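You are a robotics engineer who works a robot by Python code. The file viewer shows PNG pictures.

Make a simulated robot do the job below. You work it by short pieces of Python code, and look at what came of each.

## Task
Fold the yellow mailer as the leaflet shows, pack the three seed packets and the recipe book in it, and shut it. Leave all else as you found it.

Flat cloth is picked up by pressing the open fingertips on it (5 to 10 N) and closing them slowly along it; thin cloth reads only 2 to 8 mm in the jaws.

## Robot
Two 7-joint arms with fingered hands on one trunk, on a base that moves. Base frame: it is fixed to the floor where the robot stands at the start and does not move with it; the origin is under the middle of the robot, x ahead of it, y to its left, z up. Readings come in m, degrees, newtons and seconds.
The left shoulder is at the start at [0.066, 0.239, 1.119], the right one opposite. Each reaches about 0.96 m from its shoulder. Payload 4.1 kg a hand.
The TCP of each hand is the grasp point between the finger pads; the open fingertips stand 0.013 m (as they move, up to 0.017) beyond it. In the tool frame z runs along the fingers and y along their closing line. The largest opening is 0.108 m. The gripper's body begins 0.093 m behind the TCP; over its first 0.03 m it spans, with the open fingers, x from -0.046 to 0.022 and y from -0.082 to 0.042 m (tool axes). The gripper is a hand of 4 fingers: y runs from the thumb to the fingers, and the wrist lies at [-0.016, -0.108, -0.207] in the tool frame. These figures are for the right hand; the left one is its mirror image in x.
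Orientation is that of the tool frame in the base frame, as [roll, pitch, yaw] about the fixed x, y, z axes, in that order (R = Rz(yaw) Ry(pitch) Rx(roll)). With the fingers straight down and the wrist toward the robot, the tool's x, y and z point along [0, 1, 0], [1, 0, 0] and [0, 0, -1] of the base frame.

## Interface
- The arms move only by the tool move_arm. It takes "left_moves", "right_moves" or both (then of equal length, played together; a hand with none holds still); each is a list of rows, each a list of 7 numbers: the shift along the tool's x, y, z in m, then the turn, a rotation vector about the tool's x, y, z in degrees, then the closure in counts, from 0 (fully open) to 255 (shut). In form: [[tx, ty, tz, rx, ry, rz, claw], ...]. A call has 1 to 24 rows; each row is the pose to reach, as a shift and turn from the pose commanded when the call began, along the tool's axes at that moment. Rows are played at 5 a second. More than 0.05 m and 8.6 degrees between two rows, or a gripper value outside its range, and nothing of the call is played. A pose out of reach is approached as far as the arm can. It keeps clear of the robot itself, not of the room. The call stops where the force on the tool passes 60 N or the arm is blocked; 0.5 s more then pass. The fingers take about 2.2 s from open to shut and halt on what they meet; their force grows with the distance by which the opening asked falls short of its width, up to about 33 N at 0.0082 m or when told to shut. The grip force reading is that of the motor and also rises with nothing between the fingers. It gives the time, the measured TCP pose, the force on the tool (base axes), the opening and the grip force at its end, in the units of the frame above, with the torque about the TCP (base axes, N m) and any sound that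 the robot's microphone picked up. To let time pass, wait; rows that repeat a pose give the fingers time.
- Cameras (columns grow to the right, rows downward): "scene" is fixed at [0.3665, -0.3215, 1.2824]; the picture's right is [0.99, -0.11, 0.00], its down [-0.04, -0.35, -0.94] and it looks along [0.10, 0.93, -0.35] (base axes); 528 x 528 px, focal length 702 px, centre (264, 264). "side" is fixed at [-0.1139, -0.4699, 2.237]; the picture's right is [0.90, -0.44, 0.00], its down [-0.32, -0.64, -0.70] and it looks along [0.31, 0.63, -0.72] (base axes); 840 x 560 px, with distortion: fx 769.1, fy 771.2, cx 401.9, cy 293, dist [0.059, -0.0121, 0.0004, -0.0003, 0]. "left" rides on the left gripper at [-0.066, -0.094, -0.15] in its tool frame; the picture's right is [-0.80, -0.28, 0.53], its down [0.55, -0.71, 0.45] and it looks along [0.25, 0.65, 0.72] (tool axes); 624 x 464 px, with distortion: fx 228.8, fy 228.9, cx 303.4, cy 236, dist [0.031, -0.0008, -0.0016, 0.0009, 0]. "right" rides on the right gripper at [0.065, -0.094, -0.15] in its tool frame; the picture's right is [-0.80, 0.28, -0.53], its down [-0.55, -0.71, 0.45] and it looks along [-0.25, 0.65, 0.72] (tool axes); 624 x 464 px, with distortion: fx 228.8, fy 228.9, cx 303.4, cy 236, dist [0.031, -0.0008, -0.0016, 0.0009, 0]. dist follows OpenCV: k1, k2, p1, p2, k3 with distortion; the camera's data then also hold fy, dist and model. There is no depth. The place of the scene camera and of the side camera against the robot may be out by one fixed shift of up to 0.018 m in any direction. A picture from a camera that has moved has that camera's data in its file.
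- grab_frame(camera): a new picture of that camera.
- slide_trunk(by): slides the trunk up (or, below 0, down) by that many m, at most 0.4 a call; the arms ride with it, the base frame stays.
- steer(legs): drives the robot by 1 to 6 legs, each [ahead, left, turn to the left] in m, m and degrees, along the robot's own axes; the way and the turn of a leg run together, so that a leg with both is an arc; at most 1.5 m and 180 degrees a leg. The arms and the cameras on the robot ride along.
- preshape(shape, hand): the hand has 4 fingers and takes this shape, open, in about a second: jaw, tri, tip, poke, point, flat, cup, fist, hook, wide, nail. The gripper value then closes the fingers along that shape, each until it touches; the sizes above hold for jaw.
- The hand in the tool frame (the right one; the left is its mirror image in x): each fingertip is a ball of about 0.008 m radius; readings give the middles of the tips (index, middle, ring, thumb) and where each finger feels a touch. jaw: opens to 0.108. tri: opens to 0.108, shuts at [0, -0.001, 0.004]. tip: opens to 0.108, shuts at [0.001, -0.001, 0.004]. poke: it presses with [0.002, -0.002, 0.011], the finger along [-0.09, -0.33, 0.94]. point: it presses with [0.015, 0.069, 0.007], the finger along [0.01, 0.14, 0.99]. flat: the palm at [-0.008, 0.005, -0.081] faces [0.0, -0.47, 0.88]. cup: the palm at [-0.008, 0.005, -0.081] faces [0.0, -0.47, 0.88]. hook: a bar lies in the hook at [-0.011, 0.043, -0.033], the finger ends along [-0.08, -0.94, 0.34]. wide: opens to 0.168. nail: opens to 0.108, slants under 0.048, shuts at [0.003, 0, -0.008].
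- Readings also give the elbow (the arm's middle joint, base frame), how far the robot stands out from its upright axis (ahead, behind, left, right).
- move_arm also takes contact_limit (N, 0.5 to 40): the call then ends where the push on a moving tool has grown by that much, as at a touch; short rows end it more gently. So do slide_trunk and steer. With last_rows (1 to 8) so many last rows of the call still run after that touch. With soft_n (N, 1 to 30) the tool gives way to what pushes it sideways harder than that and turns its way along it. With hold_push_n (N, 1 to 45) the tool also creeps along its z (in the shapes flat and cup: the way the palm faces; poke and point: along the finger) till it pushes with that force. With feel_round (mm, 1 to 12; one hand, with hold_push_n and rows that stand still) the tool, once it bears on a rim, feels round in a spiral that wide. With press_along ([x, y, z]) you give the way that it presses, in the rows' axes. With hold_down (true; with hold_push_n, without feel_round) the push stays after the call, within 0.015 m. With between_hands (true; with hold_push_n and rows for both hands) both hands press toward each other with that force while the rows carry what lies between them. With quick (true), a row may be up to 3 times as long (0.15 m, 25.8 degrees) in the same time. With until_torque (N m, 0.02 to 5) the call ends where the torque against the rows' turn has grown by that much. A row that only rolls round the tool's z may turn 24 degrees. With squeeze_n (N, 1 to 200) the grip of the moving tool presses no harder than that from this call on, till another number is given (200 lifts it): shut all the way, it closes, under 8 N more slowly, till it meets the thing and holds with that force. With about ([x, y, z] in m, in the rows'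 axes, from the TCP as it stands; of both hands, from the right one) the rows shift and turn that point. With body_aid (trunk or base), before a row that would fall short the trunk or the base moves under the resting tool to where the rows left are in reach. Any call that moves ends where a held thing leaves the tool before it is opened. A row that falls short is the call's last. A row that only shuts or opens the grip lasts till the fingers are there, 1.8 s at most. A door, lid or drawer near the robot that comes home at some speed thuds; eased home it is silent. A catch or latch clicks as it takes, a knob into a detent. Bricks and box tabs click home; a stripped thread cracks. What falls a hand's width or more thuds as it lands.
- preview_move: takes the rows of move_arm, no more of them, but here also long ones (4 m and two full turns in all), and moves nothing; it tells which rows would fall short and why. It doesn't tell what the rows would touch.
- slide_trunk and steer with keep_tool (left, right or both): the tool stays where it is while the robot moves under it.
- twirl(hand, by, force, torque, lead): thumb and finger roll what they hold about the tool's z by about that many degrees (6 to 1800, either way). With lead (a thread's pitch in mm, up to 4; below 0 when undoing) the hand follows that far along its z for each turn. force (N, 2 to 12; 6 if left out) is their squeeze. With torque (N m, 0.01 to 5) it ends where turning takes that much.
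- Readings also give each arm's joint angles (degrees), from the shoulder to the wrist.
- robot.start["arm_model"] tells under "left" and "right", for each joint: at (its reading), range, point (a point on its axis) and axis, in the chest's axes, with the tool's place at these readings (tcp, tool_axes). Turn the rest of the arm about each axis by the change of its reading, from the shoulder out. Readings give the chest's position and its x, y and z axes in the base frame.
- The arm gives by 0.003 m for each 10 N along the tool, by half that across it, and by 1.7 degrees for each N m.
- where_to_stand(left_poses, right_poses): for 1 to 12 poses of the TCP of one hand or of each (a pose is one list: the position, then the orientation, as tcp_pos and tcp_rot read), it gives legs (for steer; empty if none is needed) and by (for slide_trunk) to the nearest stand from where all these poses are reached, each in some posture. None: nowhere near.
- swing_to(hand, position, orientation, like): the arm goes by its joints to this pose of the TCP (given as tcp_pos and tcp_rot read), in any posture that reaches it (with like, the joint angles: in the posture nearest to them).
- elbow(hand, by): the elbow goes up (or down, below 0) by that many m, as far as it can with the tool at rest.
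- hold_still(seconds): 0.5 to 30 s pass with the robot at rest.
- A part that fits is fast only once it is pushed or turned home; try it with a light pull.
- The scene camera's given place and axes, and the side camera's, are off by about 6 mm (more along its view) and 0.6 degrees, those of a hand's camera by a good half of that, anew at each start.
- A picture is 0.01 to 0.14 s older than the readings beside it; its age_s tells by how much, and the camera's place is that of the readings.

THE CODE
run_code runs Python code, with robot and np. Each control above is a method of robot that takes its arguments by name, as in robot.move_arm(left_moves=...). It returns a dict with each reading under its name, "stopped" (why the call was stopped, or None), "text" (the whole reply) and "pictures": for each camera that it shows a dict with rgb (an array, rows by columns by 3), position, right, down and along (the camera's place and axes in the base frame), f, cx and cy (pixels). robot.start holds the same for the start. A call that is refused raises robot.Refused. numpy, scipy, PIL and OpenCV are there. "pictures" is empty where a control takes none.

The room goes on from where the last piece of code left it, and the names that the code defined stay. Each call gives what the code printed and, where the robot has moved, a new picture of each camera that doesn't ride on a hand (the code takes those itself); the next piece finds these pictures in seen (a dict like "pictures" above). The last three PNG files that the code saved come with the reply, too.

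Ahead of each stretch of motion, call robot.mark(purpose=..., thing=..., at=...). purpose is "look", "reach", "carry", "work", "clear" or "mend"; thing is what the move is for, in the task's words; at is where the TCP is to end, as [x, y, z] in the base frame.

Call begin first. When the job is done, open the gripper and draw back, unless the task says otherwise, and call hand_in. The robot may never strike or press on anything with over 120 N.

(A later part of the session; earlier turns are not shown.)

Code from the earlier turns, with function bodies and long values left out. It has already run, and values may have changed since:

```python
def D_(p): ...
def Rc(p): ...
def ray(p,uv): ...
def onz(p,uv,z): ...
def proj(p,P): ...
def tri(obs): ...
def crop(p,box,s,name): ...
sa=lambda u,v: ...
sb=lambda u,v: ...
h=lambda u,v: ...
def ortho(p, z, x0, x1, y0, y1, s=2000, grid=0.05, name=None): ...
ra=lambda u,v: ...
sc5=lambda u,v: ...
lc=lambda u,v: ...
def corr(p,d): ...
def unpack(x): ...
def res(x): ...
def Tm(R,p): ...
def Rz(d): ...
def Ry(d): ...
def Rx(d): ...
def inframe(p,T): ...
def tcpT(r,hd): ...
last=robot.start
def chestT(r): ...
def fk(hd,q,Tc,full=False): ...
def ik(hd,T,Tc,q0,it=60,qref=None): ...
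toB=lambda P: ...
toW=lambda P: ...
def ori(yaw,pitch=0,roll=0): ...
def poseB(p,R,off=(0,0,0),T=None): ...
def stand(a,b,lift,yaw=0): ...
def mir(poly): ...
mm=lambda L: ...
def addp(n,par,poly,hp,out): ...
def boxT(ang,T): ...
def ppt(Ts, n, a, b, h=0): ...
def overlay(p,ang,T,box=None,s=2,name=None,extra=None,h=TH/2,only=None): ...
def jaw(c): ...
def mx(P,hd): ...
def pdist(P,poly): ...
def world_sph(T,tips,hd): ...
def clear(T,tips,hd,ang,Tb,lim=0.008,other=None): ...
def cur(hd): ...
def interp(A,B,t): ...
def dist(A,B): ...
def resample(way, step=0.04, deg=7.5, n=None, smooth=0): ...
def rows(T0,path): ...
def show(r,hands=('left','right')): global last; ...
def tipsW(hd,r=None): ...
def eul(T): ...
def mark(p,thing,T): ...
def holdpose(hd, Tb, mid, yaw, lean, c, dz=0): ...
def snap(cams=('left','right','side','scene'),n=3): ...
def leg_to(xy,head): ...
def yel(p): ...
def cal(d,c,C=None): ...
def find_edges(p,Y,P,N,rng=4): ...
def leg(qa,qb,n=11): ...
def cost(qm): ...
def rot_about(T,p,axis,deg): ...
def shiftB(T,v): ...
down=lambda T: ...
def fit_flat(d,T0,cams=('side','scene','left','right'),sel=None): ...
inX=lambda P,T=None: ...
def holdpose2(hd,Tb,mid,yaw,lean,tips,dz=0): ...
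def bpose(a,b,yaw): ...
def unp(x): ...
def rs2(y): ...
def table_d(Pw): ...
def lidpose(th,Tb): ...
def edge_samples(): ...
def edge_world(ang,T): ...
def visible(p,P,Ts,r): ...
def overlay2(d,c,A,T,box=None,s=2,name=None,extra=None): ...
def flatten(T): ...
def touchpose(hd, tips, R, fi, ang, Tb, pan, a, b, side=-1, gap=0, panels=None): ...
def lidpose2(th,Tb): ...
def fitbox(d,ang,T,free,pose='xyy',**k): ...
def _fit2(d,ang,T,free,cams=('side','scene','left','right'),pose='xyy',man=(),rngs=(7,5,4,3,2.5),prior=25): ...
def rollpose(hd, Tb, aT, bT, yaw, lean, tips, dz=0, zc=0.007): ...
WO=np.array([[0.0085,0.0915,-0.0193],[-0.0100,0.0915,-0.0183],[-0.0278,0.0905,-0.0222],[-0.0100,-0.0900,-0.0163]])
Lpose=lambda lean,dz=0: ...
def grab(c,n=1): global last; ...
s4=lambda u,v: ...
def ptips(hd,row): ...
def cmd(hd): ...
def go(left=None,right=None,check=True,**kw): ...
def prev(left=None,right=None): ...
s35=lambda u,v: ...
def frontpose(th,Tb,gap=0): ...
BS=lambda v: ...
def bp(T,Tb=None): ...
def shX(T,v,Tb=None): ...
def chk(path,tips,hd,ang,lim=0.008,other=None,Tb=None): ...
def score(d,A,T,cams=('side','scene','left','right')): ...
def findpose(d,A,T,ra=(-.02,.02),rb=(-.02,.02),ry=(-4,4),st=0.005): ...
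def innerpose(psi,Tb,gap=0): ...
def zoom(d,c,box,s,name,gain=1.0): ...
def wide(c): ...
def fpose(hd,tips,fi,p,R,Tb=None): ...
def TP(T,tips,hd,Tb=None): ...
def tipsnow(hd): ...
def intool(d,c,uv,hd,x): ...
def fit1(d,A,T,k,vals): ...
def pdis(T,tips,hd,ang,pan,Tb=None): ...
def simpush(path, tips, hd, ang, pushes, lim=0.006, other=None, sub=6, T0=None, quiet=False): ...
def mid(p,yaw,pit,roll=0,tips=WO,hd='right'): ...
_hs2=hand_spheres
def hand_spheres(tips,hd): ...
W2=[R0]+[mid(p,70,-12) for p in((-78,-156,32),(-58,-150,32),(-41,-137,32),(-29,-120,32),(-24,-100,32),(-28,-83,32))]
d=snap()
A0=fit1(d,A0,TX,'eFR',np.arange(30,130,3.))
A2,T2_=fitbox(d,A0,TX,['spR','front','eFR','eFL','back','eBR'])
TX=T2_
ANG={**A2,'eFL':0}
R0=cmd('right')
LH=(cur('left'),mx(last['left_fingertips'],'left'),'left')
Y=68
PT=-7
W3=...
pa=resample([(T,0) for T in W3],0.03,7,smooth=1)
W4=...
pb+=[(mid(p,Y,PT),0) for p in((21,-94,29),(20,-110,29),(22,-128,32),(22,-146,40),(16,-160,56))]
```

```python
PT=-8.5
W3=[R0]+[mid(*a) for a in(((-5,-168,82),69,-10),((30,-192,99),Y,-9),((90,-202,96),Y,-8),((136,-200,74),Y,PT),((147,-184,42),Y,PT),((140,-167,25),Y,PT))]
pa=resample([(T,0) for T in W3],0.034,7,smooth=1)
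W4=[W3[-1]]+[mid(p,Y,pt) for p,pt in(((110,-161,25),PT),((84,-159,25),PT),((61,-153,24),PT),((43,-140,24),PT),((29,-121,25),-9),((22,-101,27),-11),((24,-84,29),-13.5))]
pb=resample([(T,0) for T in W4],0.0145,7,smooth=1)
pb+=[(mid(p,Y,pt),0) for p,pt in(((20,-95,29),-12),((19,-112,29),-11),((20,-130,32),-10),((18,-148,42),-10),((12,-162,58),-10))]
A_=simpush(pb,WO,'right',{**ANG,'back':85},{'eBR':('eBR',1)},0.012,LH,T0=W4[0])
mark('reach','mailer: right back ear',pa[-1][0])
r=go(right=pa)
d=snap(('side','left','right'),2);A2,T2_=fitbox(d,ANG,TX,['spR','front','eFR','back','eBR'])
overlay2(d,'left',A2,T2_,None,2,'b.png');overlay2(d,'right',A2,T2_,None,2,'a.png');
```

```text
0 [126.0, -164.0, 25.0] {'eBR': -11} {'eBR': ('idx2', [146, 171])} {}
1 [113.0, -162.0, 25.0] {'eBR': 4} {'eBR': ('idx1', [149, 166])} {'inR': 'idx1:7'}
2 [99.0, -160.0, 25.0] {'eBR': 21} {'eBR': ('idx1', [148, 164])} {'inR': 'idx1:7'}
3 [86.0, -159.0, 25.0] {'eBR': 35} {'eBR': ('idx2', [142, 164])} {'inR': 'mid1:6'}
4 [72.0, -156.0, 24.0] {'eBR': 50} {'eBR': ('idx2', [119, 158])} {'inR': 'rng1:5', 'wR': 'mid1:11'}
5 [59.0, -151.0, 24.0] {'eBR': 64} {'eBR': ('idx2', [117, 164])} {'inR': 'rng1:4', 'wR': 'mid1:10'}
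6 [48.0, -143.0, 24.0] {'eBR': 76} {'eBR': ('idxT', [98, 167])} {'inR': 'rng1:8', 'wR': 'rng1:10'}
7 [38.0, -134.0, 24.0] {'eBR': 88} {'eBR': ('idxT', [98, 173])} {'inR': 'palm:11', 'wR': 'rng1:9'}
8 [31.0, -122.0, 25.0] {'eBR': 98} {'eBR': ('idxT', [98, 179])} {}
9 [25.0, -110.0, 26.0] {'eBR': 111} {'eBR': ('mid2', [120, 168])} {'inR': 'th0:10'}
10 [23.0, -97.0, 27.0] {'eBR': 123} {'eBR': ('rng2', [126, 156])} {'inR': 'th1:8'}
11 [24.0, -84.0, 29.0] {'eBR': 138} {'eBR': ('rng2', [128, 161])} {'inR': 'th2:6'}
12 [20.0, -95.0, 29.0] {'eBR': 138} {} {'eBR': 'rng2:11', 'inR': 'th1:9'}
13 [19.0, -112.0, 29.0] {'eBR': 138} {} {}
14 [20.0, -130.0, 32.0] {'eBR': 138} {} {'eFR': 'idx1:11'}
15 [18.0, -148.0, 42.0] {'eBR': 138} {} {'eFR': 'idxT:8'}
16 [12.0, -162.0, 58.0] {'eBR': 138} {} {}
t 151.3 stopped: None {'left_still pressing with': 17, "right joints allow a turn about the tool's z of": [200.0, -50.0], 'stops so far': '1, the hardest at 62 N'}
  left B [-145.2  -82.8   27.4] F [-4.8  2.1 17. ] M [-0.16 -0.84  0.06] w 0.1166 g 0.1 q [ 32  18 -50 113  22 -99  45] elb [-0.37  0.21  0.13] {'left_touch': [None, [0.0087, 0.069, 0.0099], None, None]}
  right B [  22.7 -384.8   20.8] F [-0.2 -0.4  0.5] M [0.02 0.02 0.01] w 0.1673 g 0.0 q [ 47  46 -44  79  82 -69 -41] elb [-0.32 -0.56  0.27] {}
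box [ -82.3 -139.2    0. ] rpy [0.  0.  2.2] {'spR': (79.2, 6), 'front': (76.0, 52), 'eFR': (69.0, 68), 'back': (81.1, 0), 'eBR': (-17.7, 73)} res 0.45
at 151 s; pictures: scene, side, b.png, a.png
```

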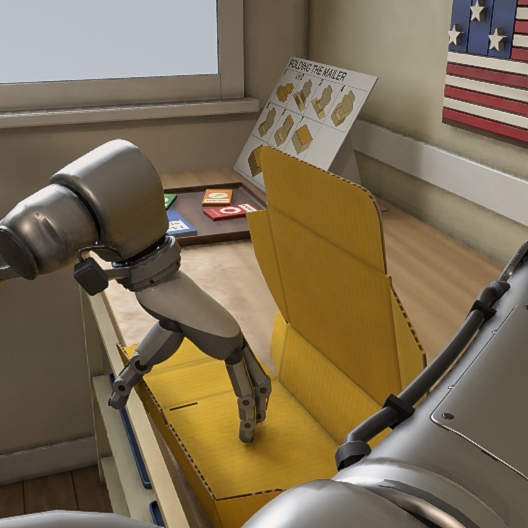

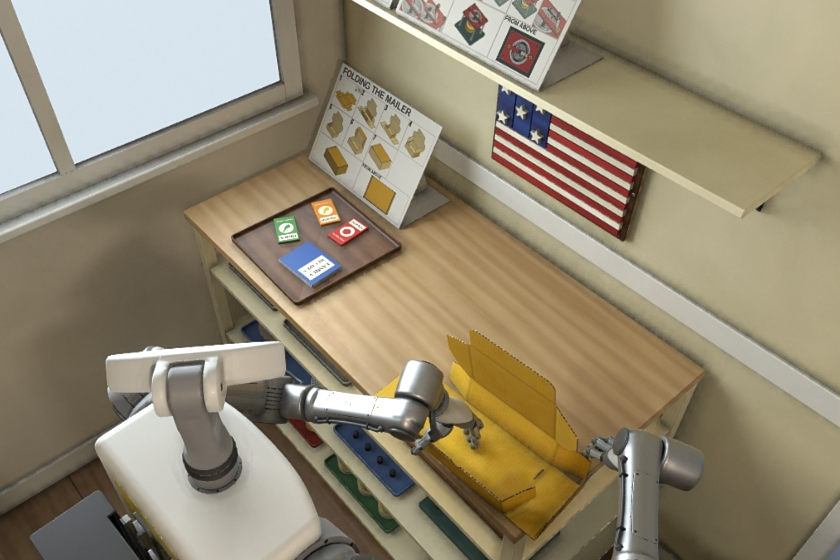

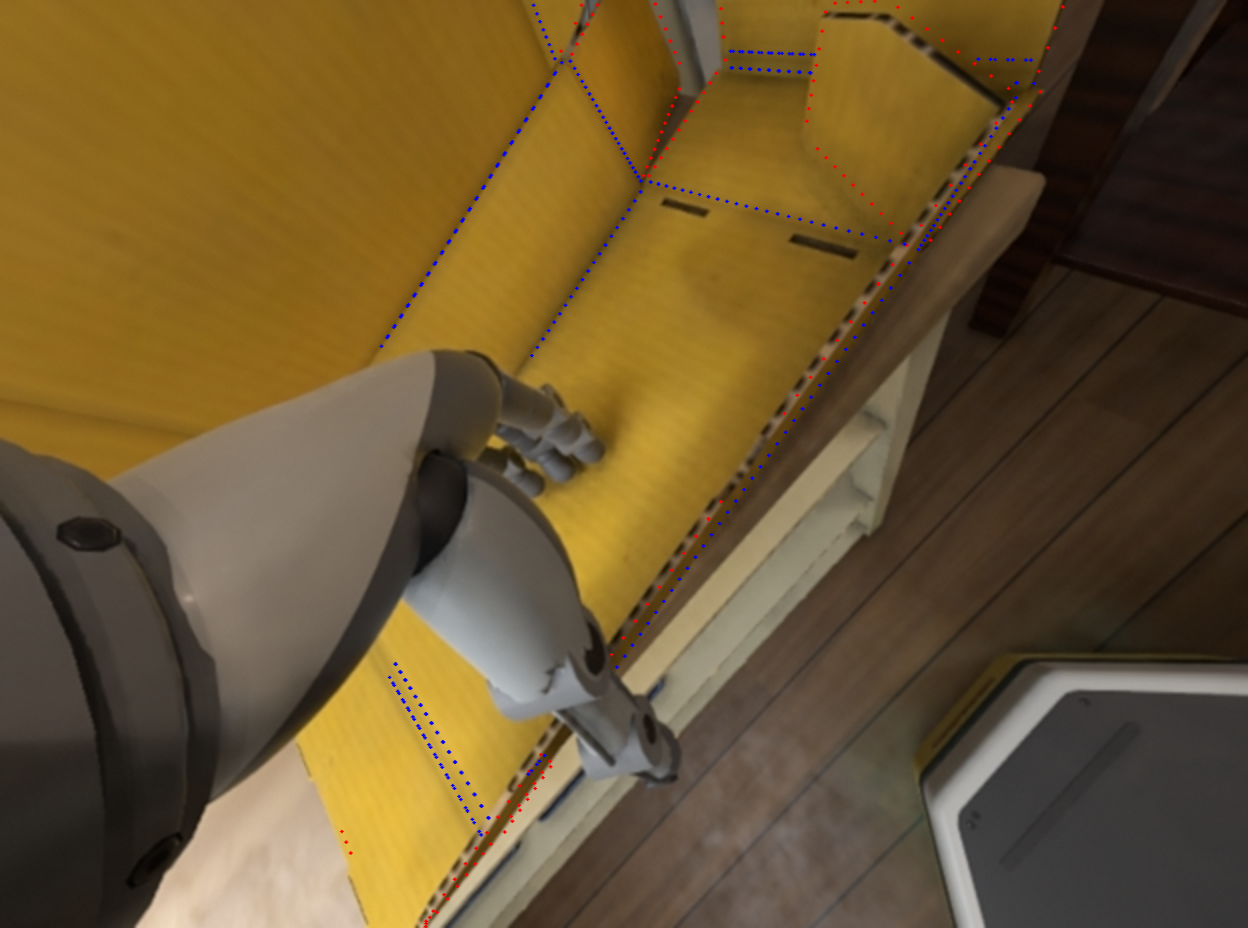

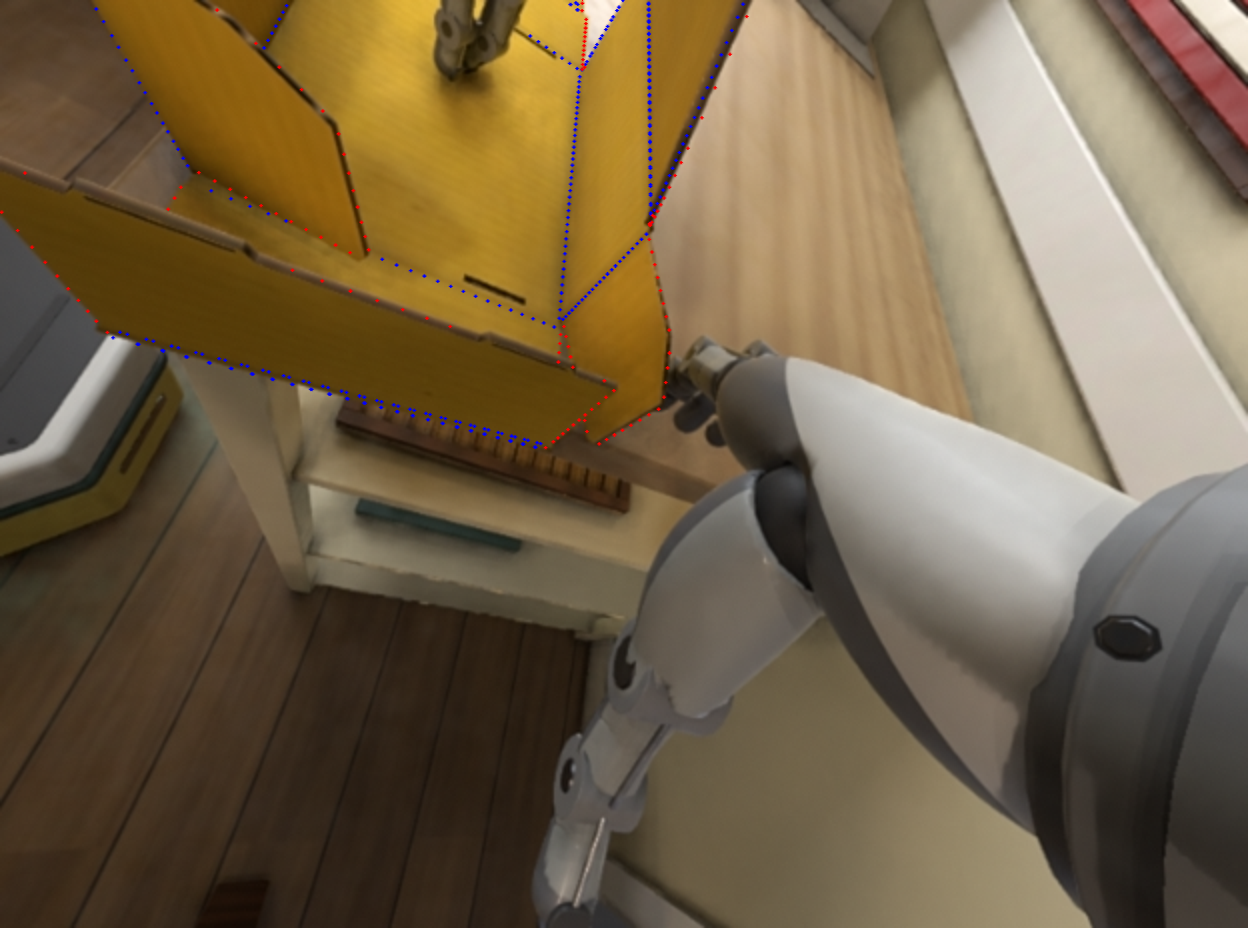

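```python
mark('work','mailer: fold the right back ear in',pb[-6][0])
r=go(right=pb);print(last['left_fingertips'])
d=snap();A0=fit1(d,ANG,TX,'back',np.arange(60,100,1.5));A0=fit1(d,A0,TX,'eBR',np.arange(20,130,3.));print(A0['eBR'],A0['back'])
A2,T2_=fitbox(d,A0,TX,['spR','front','eFR','eFL','back','eBR','lid','wR'])
overlay2(d,'right',A2,T2_,None,2,'a.png');overlay2(d,'left',A2,T2_,None,2,'b.png');
```

```text
t 155.2 stopped: None {'left_still pressing with': 17, "right joints allow a turn about the tool's z of": [110.0, -170.0], 'the left wrist leant on something, up to 4 N': '', 'stops so far': '1, the hardest at 62 N'}
  left B [-143.8  -83.9   26.4] F [-4.3  2.6 18.7] M [-0.22 -0.98 -0.03] w 0.1162 g 0.1 q [ 32  18 -50 113  22 -98  45] elb [-0.37  0.21  0.13] {'left_touch': [None, [0.0095, 0.0702, 0.0099], None, [0.0027, -0.0478, -0.0343]]}
  right B [-105.9 -382.1   56.9] F [-0.1  0.1 -0.3] M [0.01 0.02 0.02] w 0.1674 g 0.1 q [ 34  60 -41 112  78 -68 -23] elb [-0.41 -0.65  0.28] {}
[[-0.0088, 0.065, 0.0025], [0.0089, 0.0676, 0.0025], [0.0269, 0.0648, -0.0019], [0.0082, -0.065, 0.0004]]
77.0 99.0
box [ -70.  -133.5    0. ] rpy [0.  0.  2.8] {'spR': (81.8, 1), 'front': (63.8, 43), 'eFR': (71.7, 48), 'eFL': (-0.0, 0), 'back': (96.3, 0), 'eBR': (82.5, 9), 'lid': (26.9, 0), 'wR': (15.2, 0)} res 0.98
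at 155 s; pictures: scene, side, a.png, b.png
```

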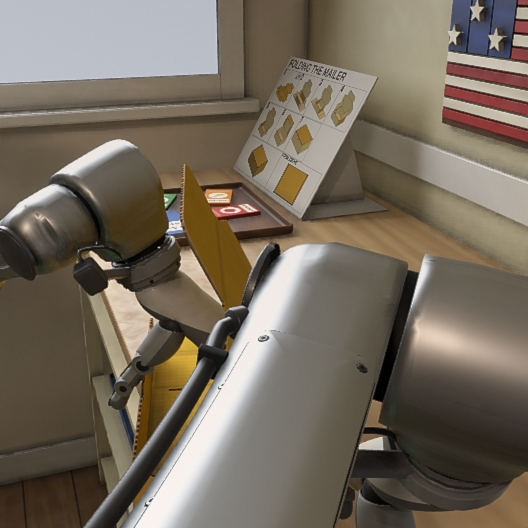

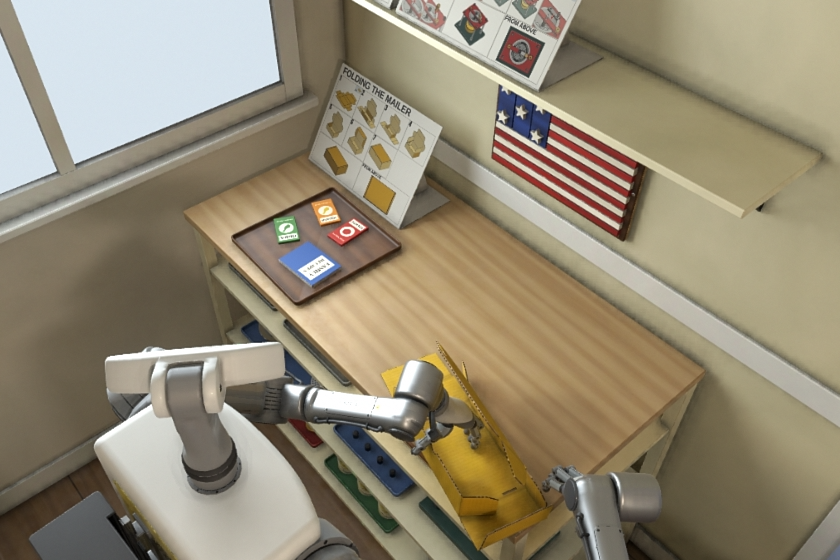

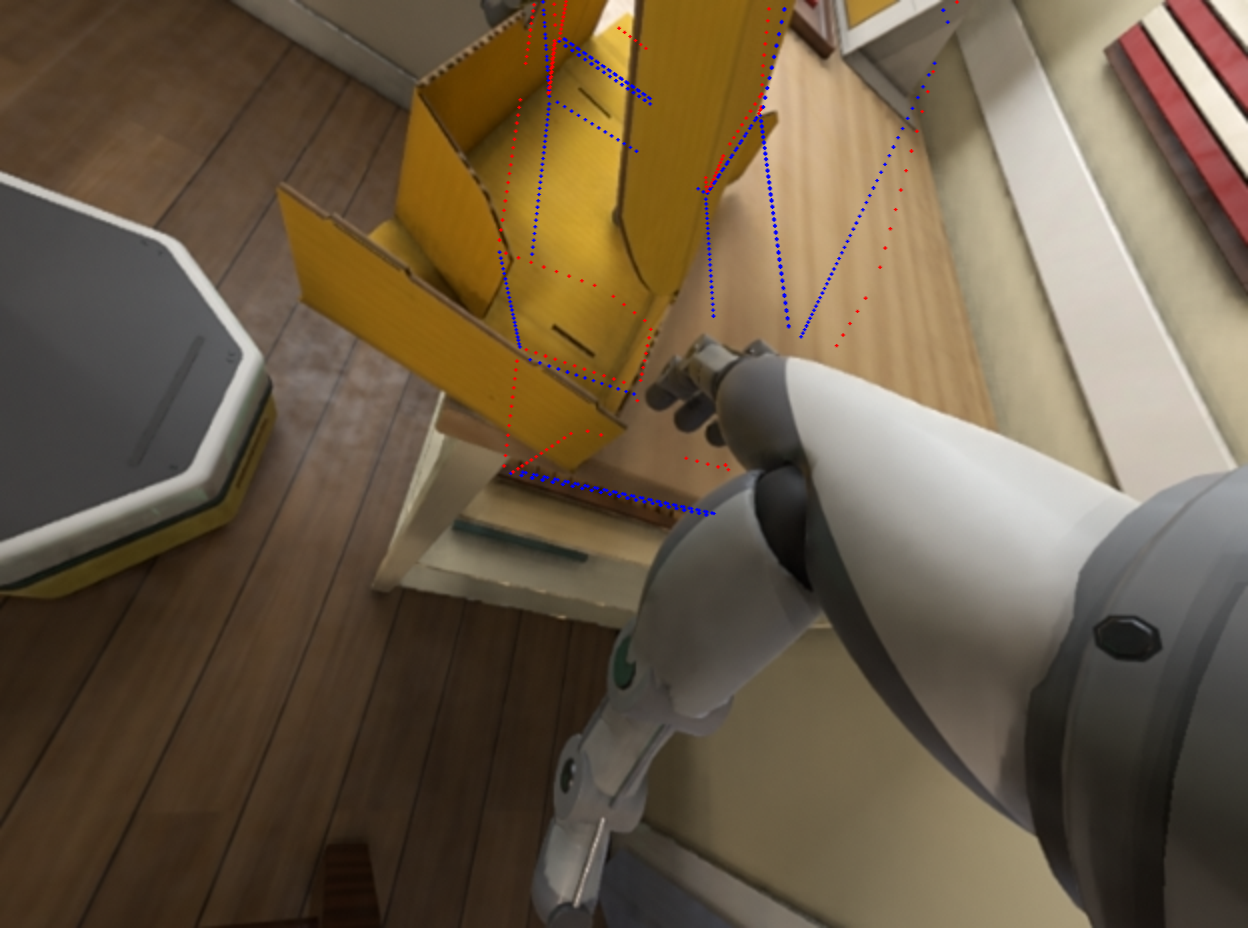

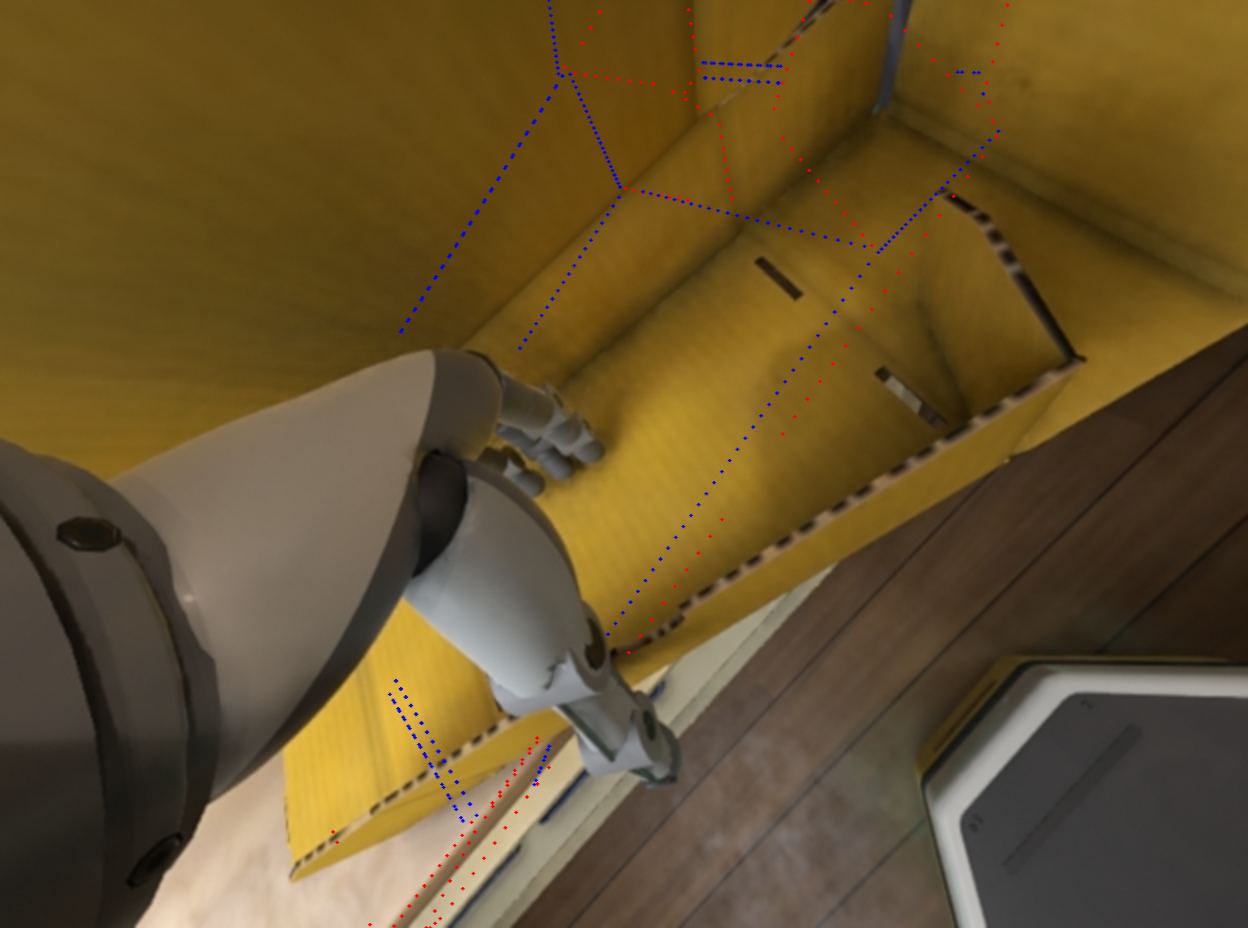

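```python
Pf=tipsW('left')[1]
A0={**ANG,'back':92,'lid':21,'eBR':0,'front':95,'eFR':70}
best=[]
for y in np.arange(-34,-14,1.5):
    for da in (-.01,-.005,0,.005,.01):
        for db in (-.01,-.005,0,.005,.01):
            Tq=shiftB(rot_about(TX,Pf,[0,0,1],y),[da,db,0]);best.append((score(d,A0,Tq),y,da,db,Tq))
best.sort(key=lambda x:-x[0]);print([b[:4] for b in best[:3]]);Tg=best[0][4]
for k,v in(('front',np.arange(70,115,1.5)),('back',np.arange(70,115,1.5)),('lid',np.arange(0,50,1.5)),('eBR',np.arange(-30,60,3.)),('eFR',np.arange(30,110,3.)),('spR',np.arange(60,100,2.))): A0=fit1(d,A0,Tg,k,v)
print({k:round(float(v)) for k,v in A0.items()})
A2,T2_=fitbox(d,A0,Tg,['spR','front','eFR','eFL','back','eBR','lid','wR','eBL'])
overlay2(d,'right',A2,T2_,(120,0,420,260),4,'a.png');overlay2(d,'left',A2,T2_,None,2,'b.png');overlay2(d,'side',A2,T2_,(360,320,640,560),4,'c.png');
```

```text
[(np.float64(26.788514264001495), np.float64(-23.5), -0.005, 0.01), (np.float64(26.595988863014863), np.float64(-14.5), -0.01, 0.01), (np.float64(26.135072945635912), np.float64(-25.0), -0.005, 0.01)]
{'back': 98, 'lid': 21, 'wR': 15, 'eBL': -19, 'eBR': 0, 'tuck': -2, 'front': 85, 'eFR': 66, 'eFL': 0, 'spR': 80, 'inR': 3, 'outR': 0}
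box [-114.1 -112.6    0. ] rpy [  0.    0.  -18.1] {'spR': (79.4, 5), 'front': (92.3, 61), 'eFR': (69.6, 85), 'eFL': (5.2, 41), 'back': (96.4, 0), 'eBR': (-1.9, 64), 'lid': (19.5, 0), 'wR': (16.6, 60), 'eBL': (-19.4, 36)} res 0.55
at 155 s; pictures: a.png, b.png, c.png
```

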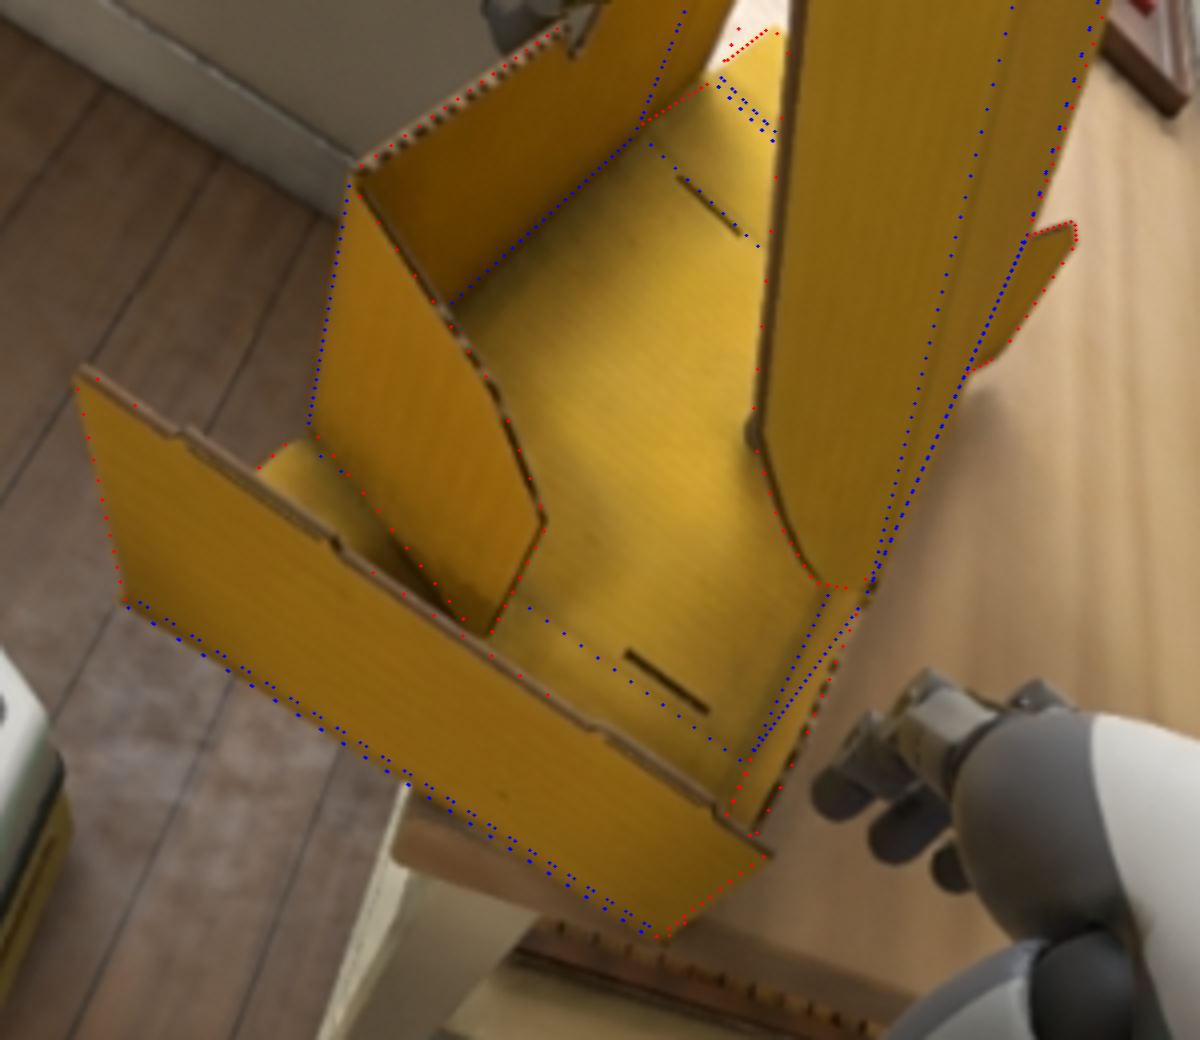

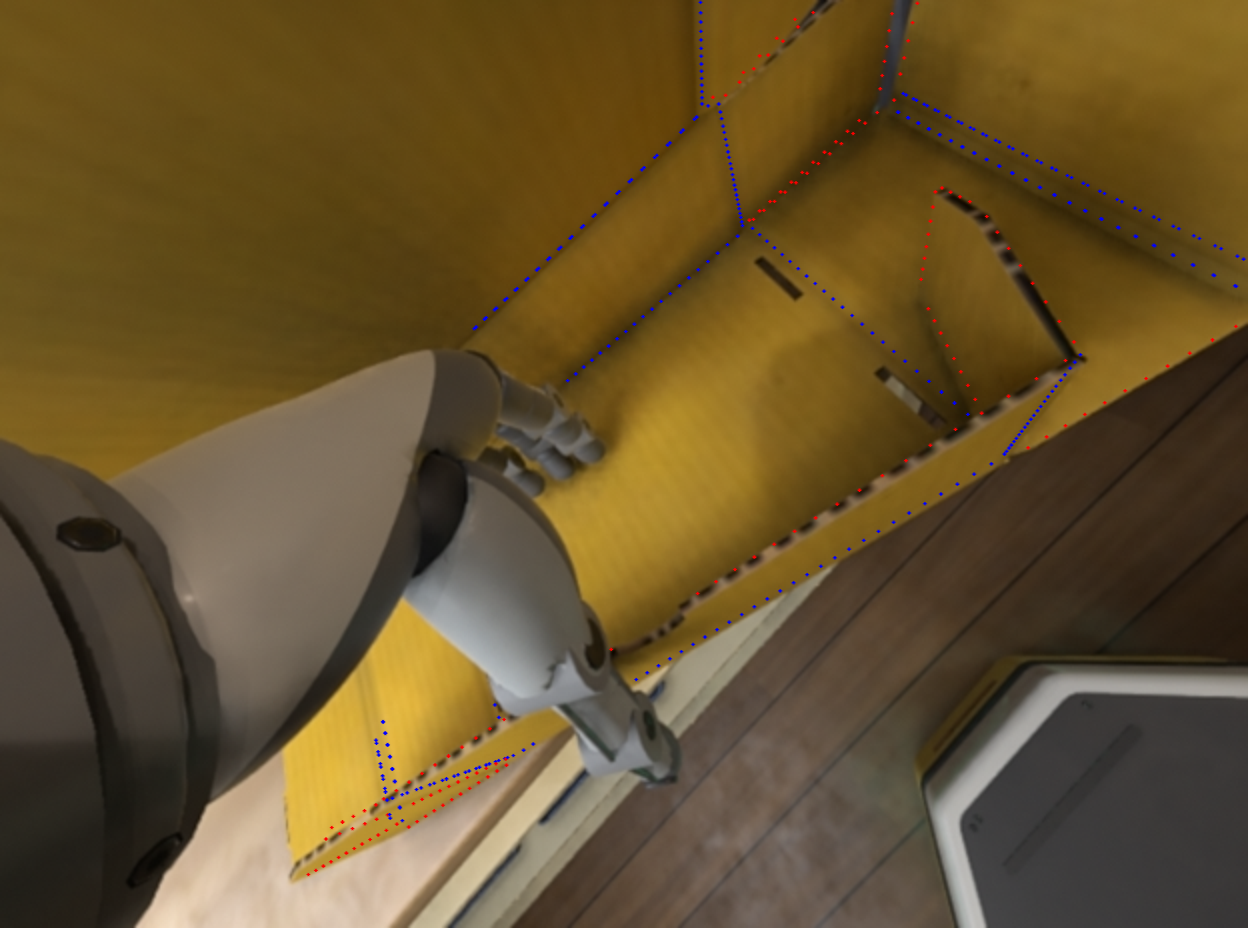

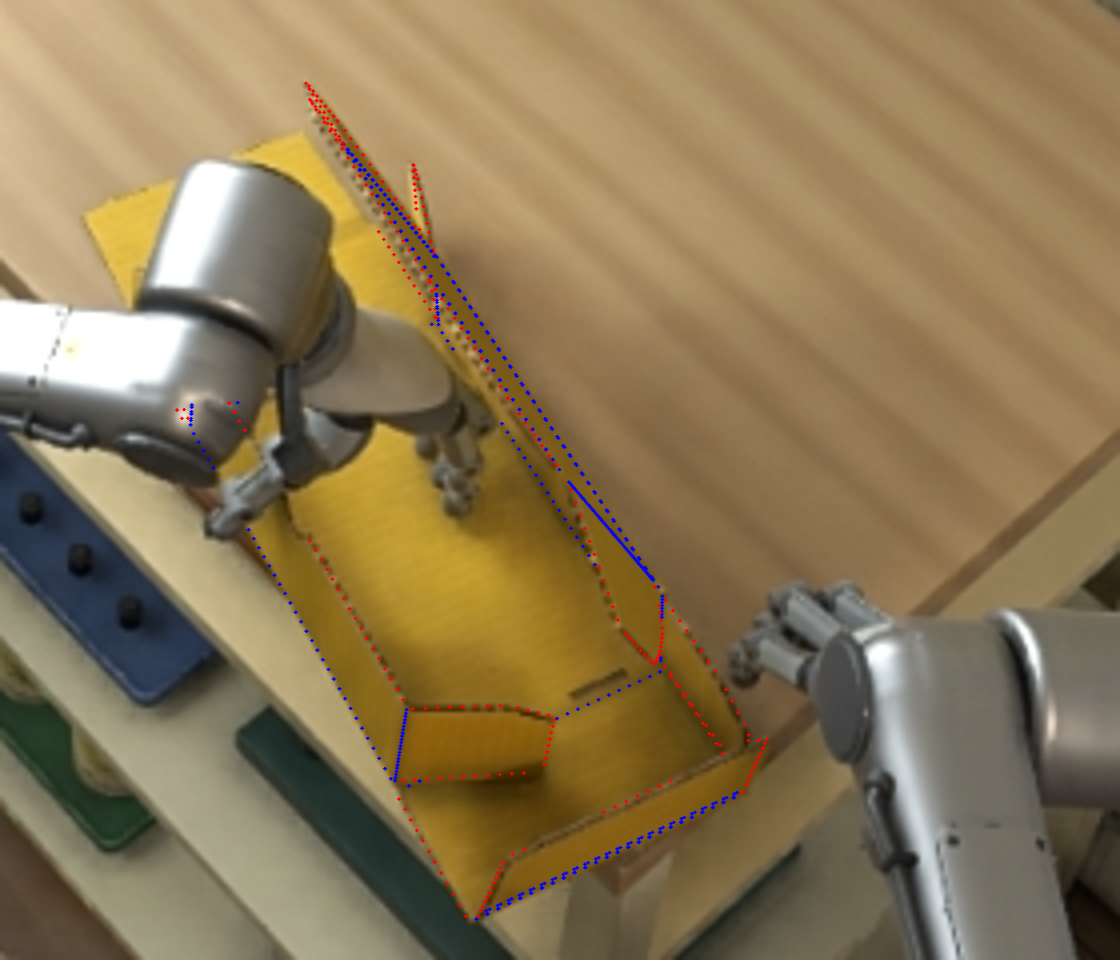

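```python
TX=T2_;ANG={**A2,'eFL':0};R0=cmd('right');LH=(cur('left'),mx(last['left_fingertips'],'left'),'left')
print(TP(R0,WO,'right'),bp(R0),TP(LH[0],LH[1],'left'),bp(LH[0]))
W5=[R0]+[mid(*a) for a in(((92,-195,100),86,-4),((50,-205,135),84,3),((-15,-198,148),82,10),((-32,-165,148),82,12),((-24,-138,148),82,12))]
pa=resample([(T,0) for T in W5],0.034,7,smooth=1)
simpush(pa,WO,'right',ANG,{},0.02,LH,T0=R0)
def lidstate(u): return {**ANG,'back':ANG['back']-24*u,'lid':ANG['lid']-15*u,'wR':ANG['wR']-10*u}
W6=[W5[-1]]+[mid(*a) for a in(((10,-138,152),83,12),((55,-138,155),85,12),((96,-140,155),87,12))]
pb=resample([(T,0) for T in W6],0.02,7,smooth=1)
for T,c in pb:
    u=next(u for u in np.arange(1.5,-.5,-.02) if min(pdis(T,WO,'right',lidstate(u),'wR')[0],pdis(T,WO,'right',lidstate(u),'lid')[0])<0 or u<-.45)
    print(TP(T,WO,'right')[1],round(u,2),pdis(T,WO,'right',lidstate(u),'wR')[1:],clear(T,WO,'right',lidstate(max(u,0)),TX,0.015,LH))
prev(right=pa+pb)
```

```text
[[87.0, -161.0, 59.0], [105.0, -162.0, 58.0], [123.0, -163.0, 62.0], [100.0, -341.0, 88.0]] ([93.0, -255.0, 56.0], 'yaw/pitch/roll', [88.0, -10.0, 0.0]) [[25.0, 6.0, 8.0], [28.0, 24.0, 8.0], [27.0, 42.0, 13.0], [-100.0, 29.0, 42.0]] ([-37.0, 18.0, 26.0], 'yaw/pitch/roll', [-3.0, -14.0, 1.0])
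0 [96.0, -184.0, 86.0] {} {} {'eBR': 'idxT:19', 'inR': 'idxT:15'}
1 [77.0, -198.0, 113.0] {} {} {}
2 [49.0, -203.0, 132.0] {} {} {}
3 [18.0, -201.0, 141.0] {} {} {}
4 [-11.0, -194.0, 147.0] {} {} {'wR': 'mid2:19'}
5 [-28.0, -169.0, 148.0] {} {} {'wR': 'rng2:4'}
6 [-24.0, -138.0, 148.0] {} {} {'wR': 'rng2:-3'}
[-7.0, -138.0, 150.0] 0.18 (np.str_('rng2'), array([ 0.27692835, -0.16116191,  0.00887075])) {'wR': 'rng2:-0'}
[11.0, -138.0, 152.0] 0.32 (np.str_('rng2'), array([ 0.27658501, -0.16317378,  0.00753125])) {'wR': 'rng2:-2'}
[28.0, -138.0, 153.0] 0.46 (np.str_('rng2'), array([ 0.27377445, -0.16247823,  0.00770588])) {'wR': 'rng2:-2'}
[45.0, -138.0, 154.0] 0.6 (np.str_('rng2'), array([ 0.2723338 , -0.161784  ,  0.00767218])) {'wR': 'rng2:-2'}
[62.0, -138.0, 155.0] 0.76 (np.str_('rng2'), array([ 0.27186743, -0.16179979,  0.00998963])) {'wR': 'rng2:-0'}
[79.0, -139.0, 155.0] 0.9 (np.str_('rngT'), array([ 0.23753572, -0.14358882,  0.00757588])) {'wR': 'rngT:-0'}
[96.0, -140.0, 155.0] 1.06 (np.str_('rngT'), array([ 0.24026747, -0.14370684,  0.00650493])) {'wR': 'rngT:-1'}
every row is in reach
at 155 s; pictures: scene, side
```

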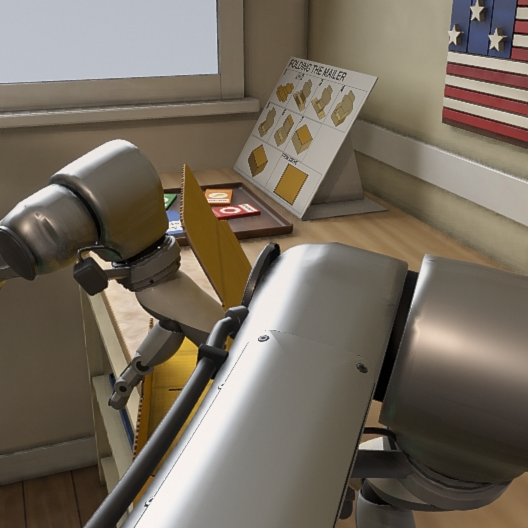

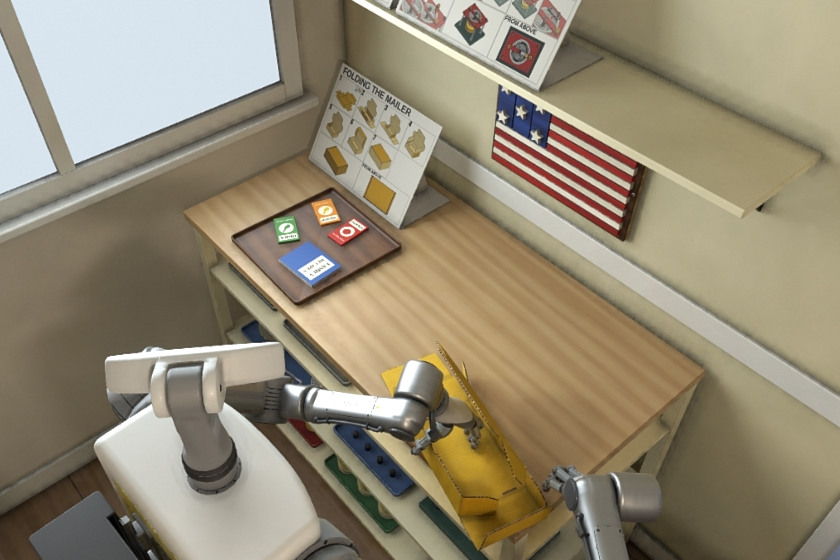

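```python
W5=[R0]+[mid(*a) for a in(((90,-195,100),86,-4),((45,-205,125),84,3),((-28,-198,135),82,10),((-46,-163,136),82,12),((-30,-136,138),82,12),((10,-136,145),83,12),((55,-137,150),85,12),((90,-139,150),87,12))]
pa=resample([(T,0) for T in W5],0.028,7,smooth=1)
simpush(pa[:9],WO,'right',ANG,{},0.02,LH,T0=R0)
mark('mend','mailer: ease the lid and back wall back',pa[-1][0])
r=go(right=pa)
d=snap();A0=lidstate(1)
for k,v in(('back',np.arange(55,100,1.5)),('lid',np.arange(-15,30,1.5)),('back',np.arange(55,100,1.5)),('wR',np.arange(-15,30,2.)),('eBR',np.arange(-30,30,3.))): A0=fit1(d,A0,TX,k,v)
A2,T2_=fitbox(d,A0,TX,['spR','front','eFR','back','eBR','lid','wR','eBL'])
overlay2(d,'right',A2,T2_,None,2,'a.png');overlay2(d,'left',A2,T2_,None,2,'b.png');
```

```text
0 [97.0, -179.0, 80.0] {} {} {'eBR': 'idxT:12', 'inR': 'idxT:17'}
1 [84.0, -194.0, 101.0] {} {} {'inR': 'idxT:19'}
2 [62.0, -201.0, 116.0] {} {} {}
3 [37.0, -203.0, 124.0] {} {} {}
4 [13.0, -202.0, 130.0] {} {} {}
5 [-12.0, -198.0, 133.0] {} {} {}
6 [-34.0, -187.0, 135.0] {} {} {}
7 [-42.0, -163.0, 136.0] {} {} {'wR': 'rng2:16'}
8 [-31.0, -141.0, 138.0] {} {} {'wR': 'rng2:4'}
t 158.5 stopped: None {'left_still pressing with': 17, "right joints allow a turn about the tool's z of": [120.0, -170.0], 'stops so far': '1, the hardest at 62 N'}
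  left B [-142.2  -84.6   26.4] F [ 1.8 -1.3 15.5] M [-0.26 -1.01 -0.1 ] w 0.1179 g 0.0 q [ 32  18 -50 113  22 -98  44] elb [-0.37  0.21  0.13] {'left_touch': [None, [0.0098, 0.0702, 0.0089], None, [0.0031, -0.0477, -0.0349]]}
  right B [-111.4 -350.3  114.3] F [-1.1  0.2 -0.6] M [-0.08 -0.04  0.08] w 0.1674 g 0.1 q [ 27  65 -30 118  92 -52 -30] elb [-0.45 -0.67  0.29] {'right_touch': [None, None, [-0.0325, 0.0909, -0.0212], None]}
box [-110.4 -113.1    0. ] rpy [  0.    0.  -19.5] {'spR': (78.8, 5), 'front': (90.7, 62), 'eFR': (69.3, 88), 'back': (70.1, 0), 'eBR': (0.4, 71), 'lid': (8.4, 0), 'wR': (7.5, 33), 'eBL': (-11.4, 62)} res 0.5
at 159 s; pictures: scene, side, a.png, b.png
```

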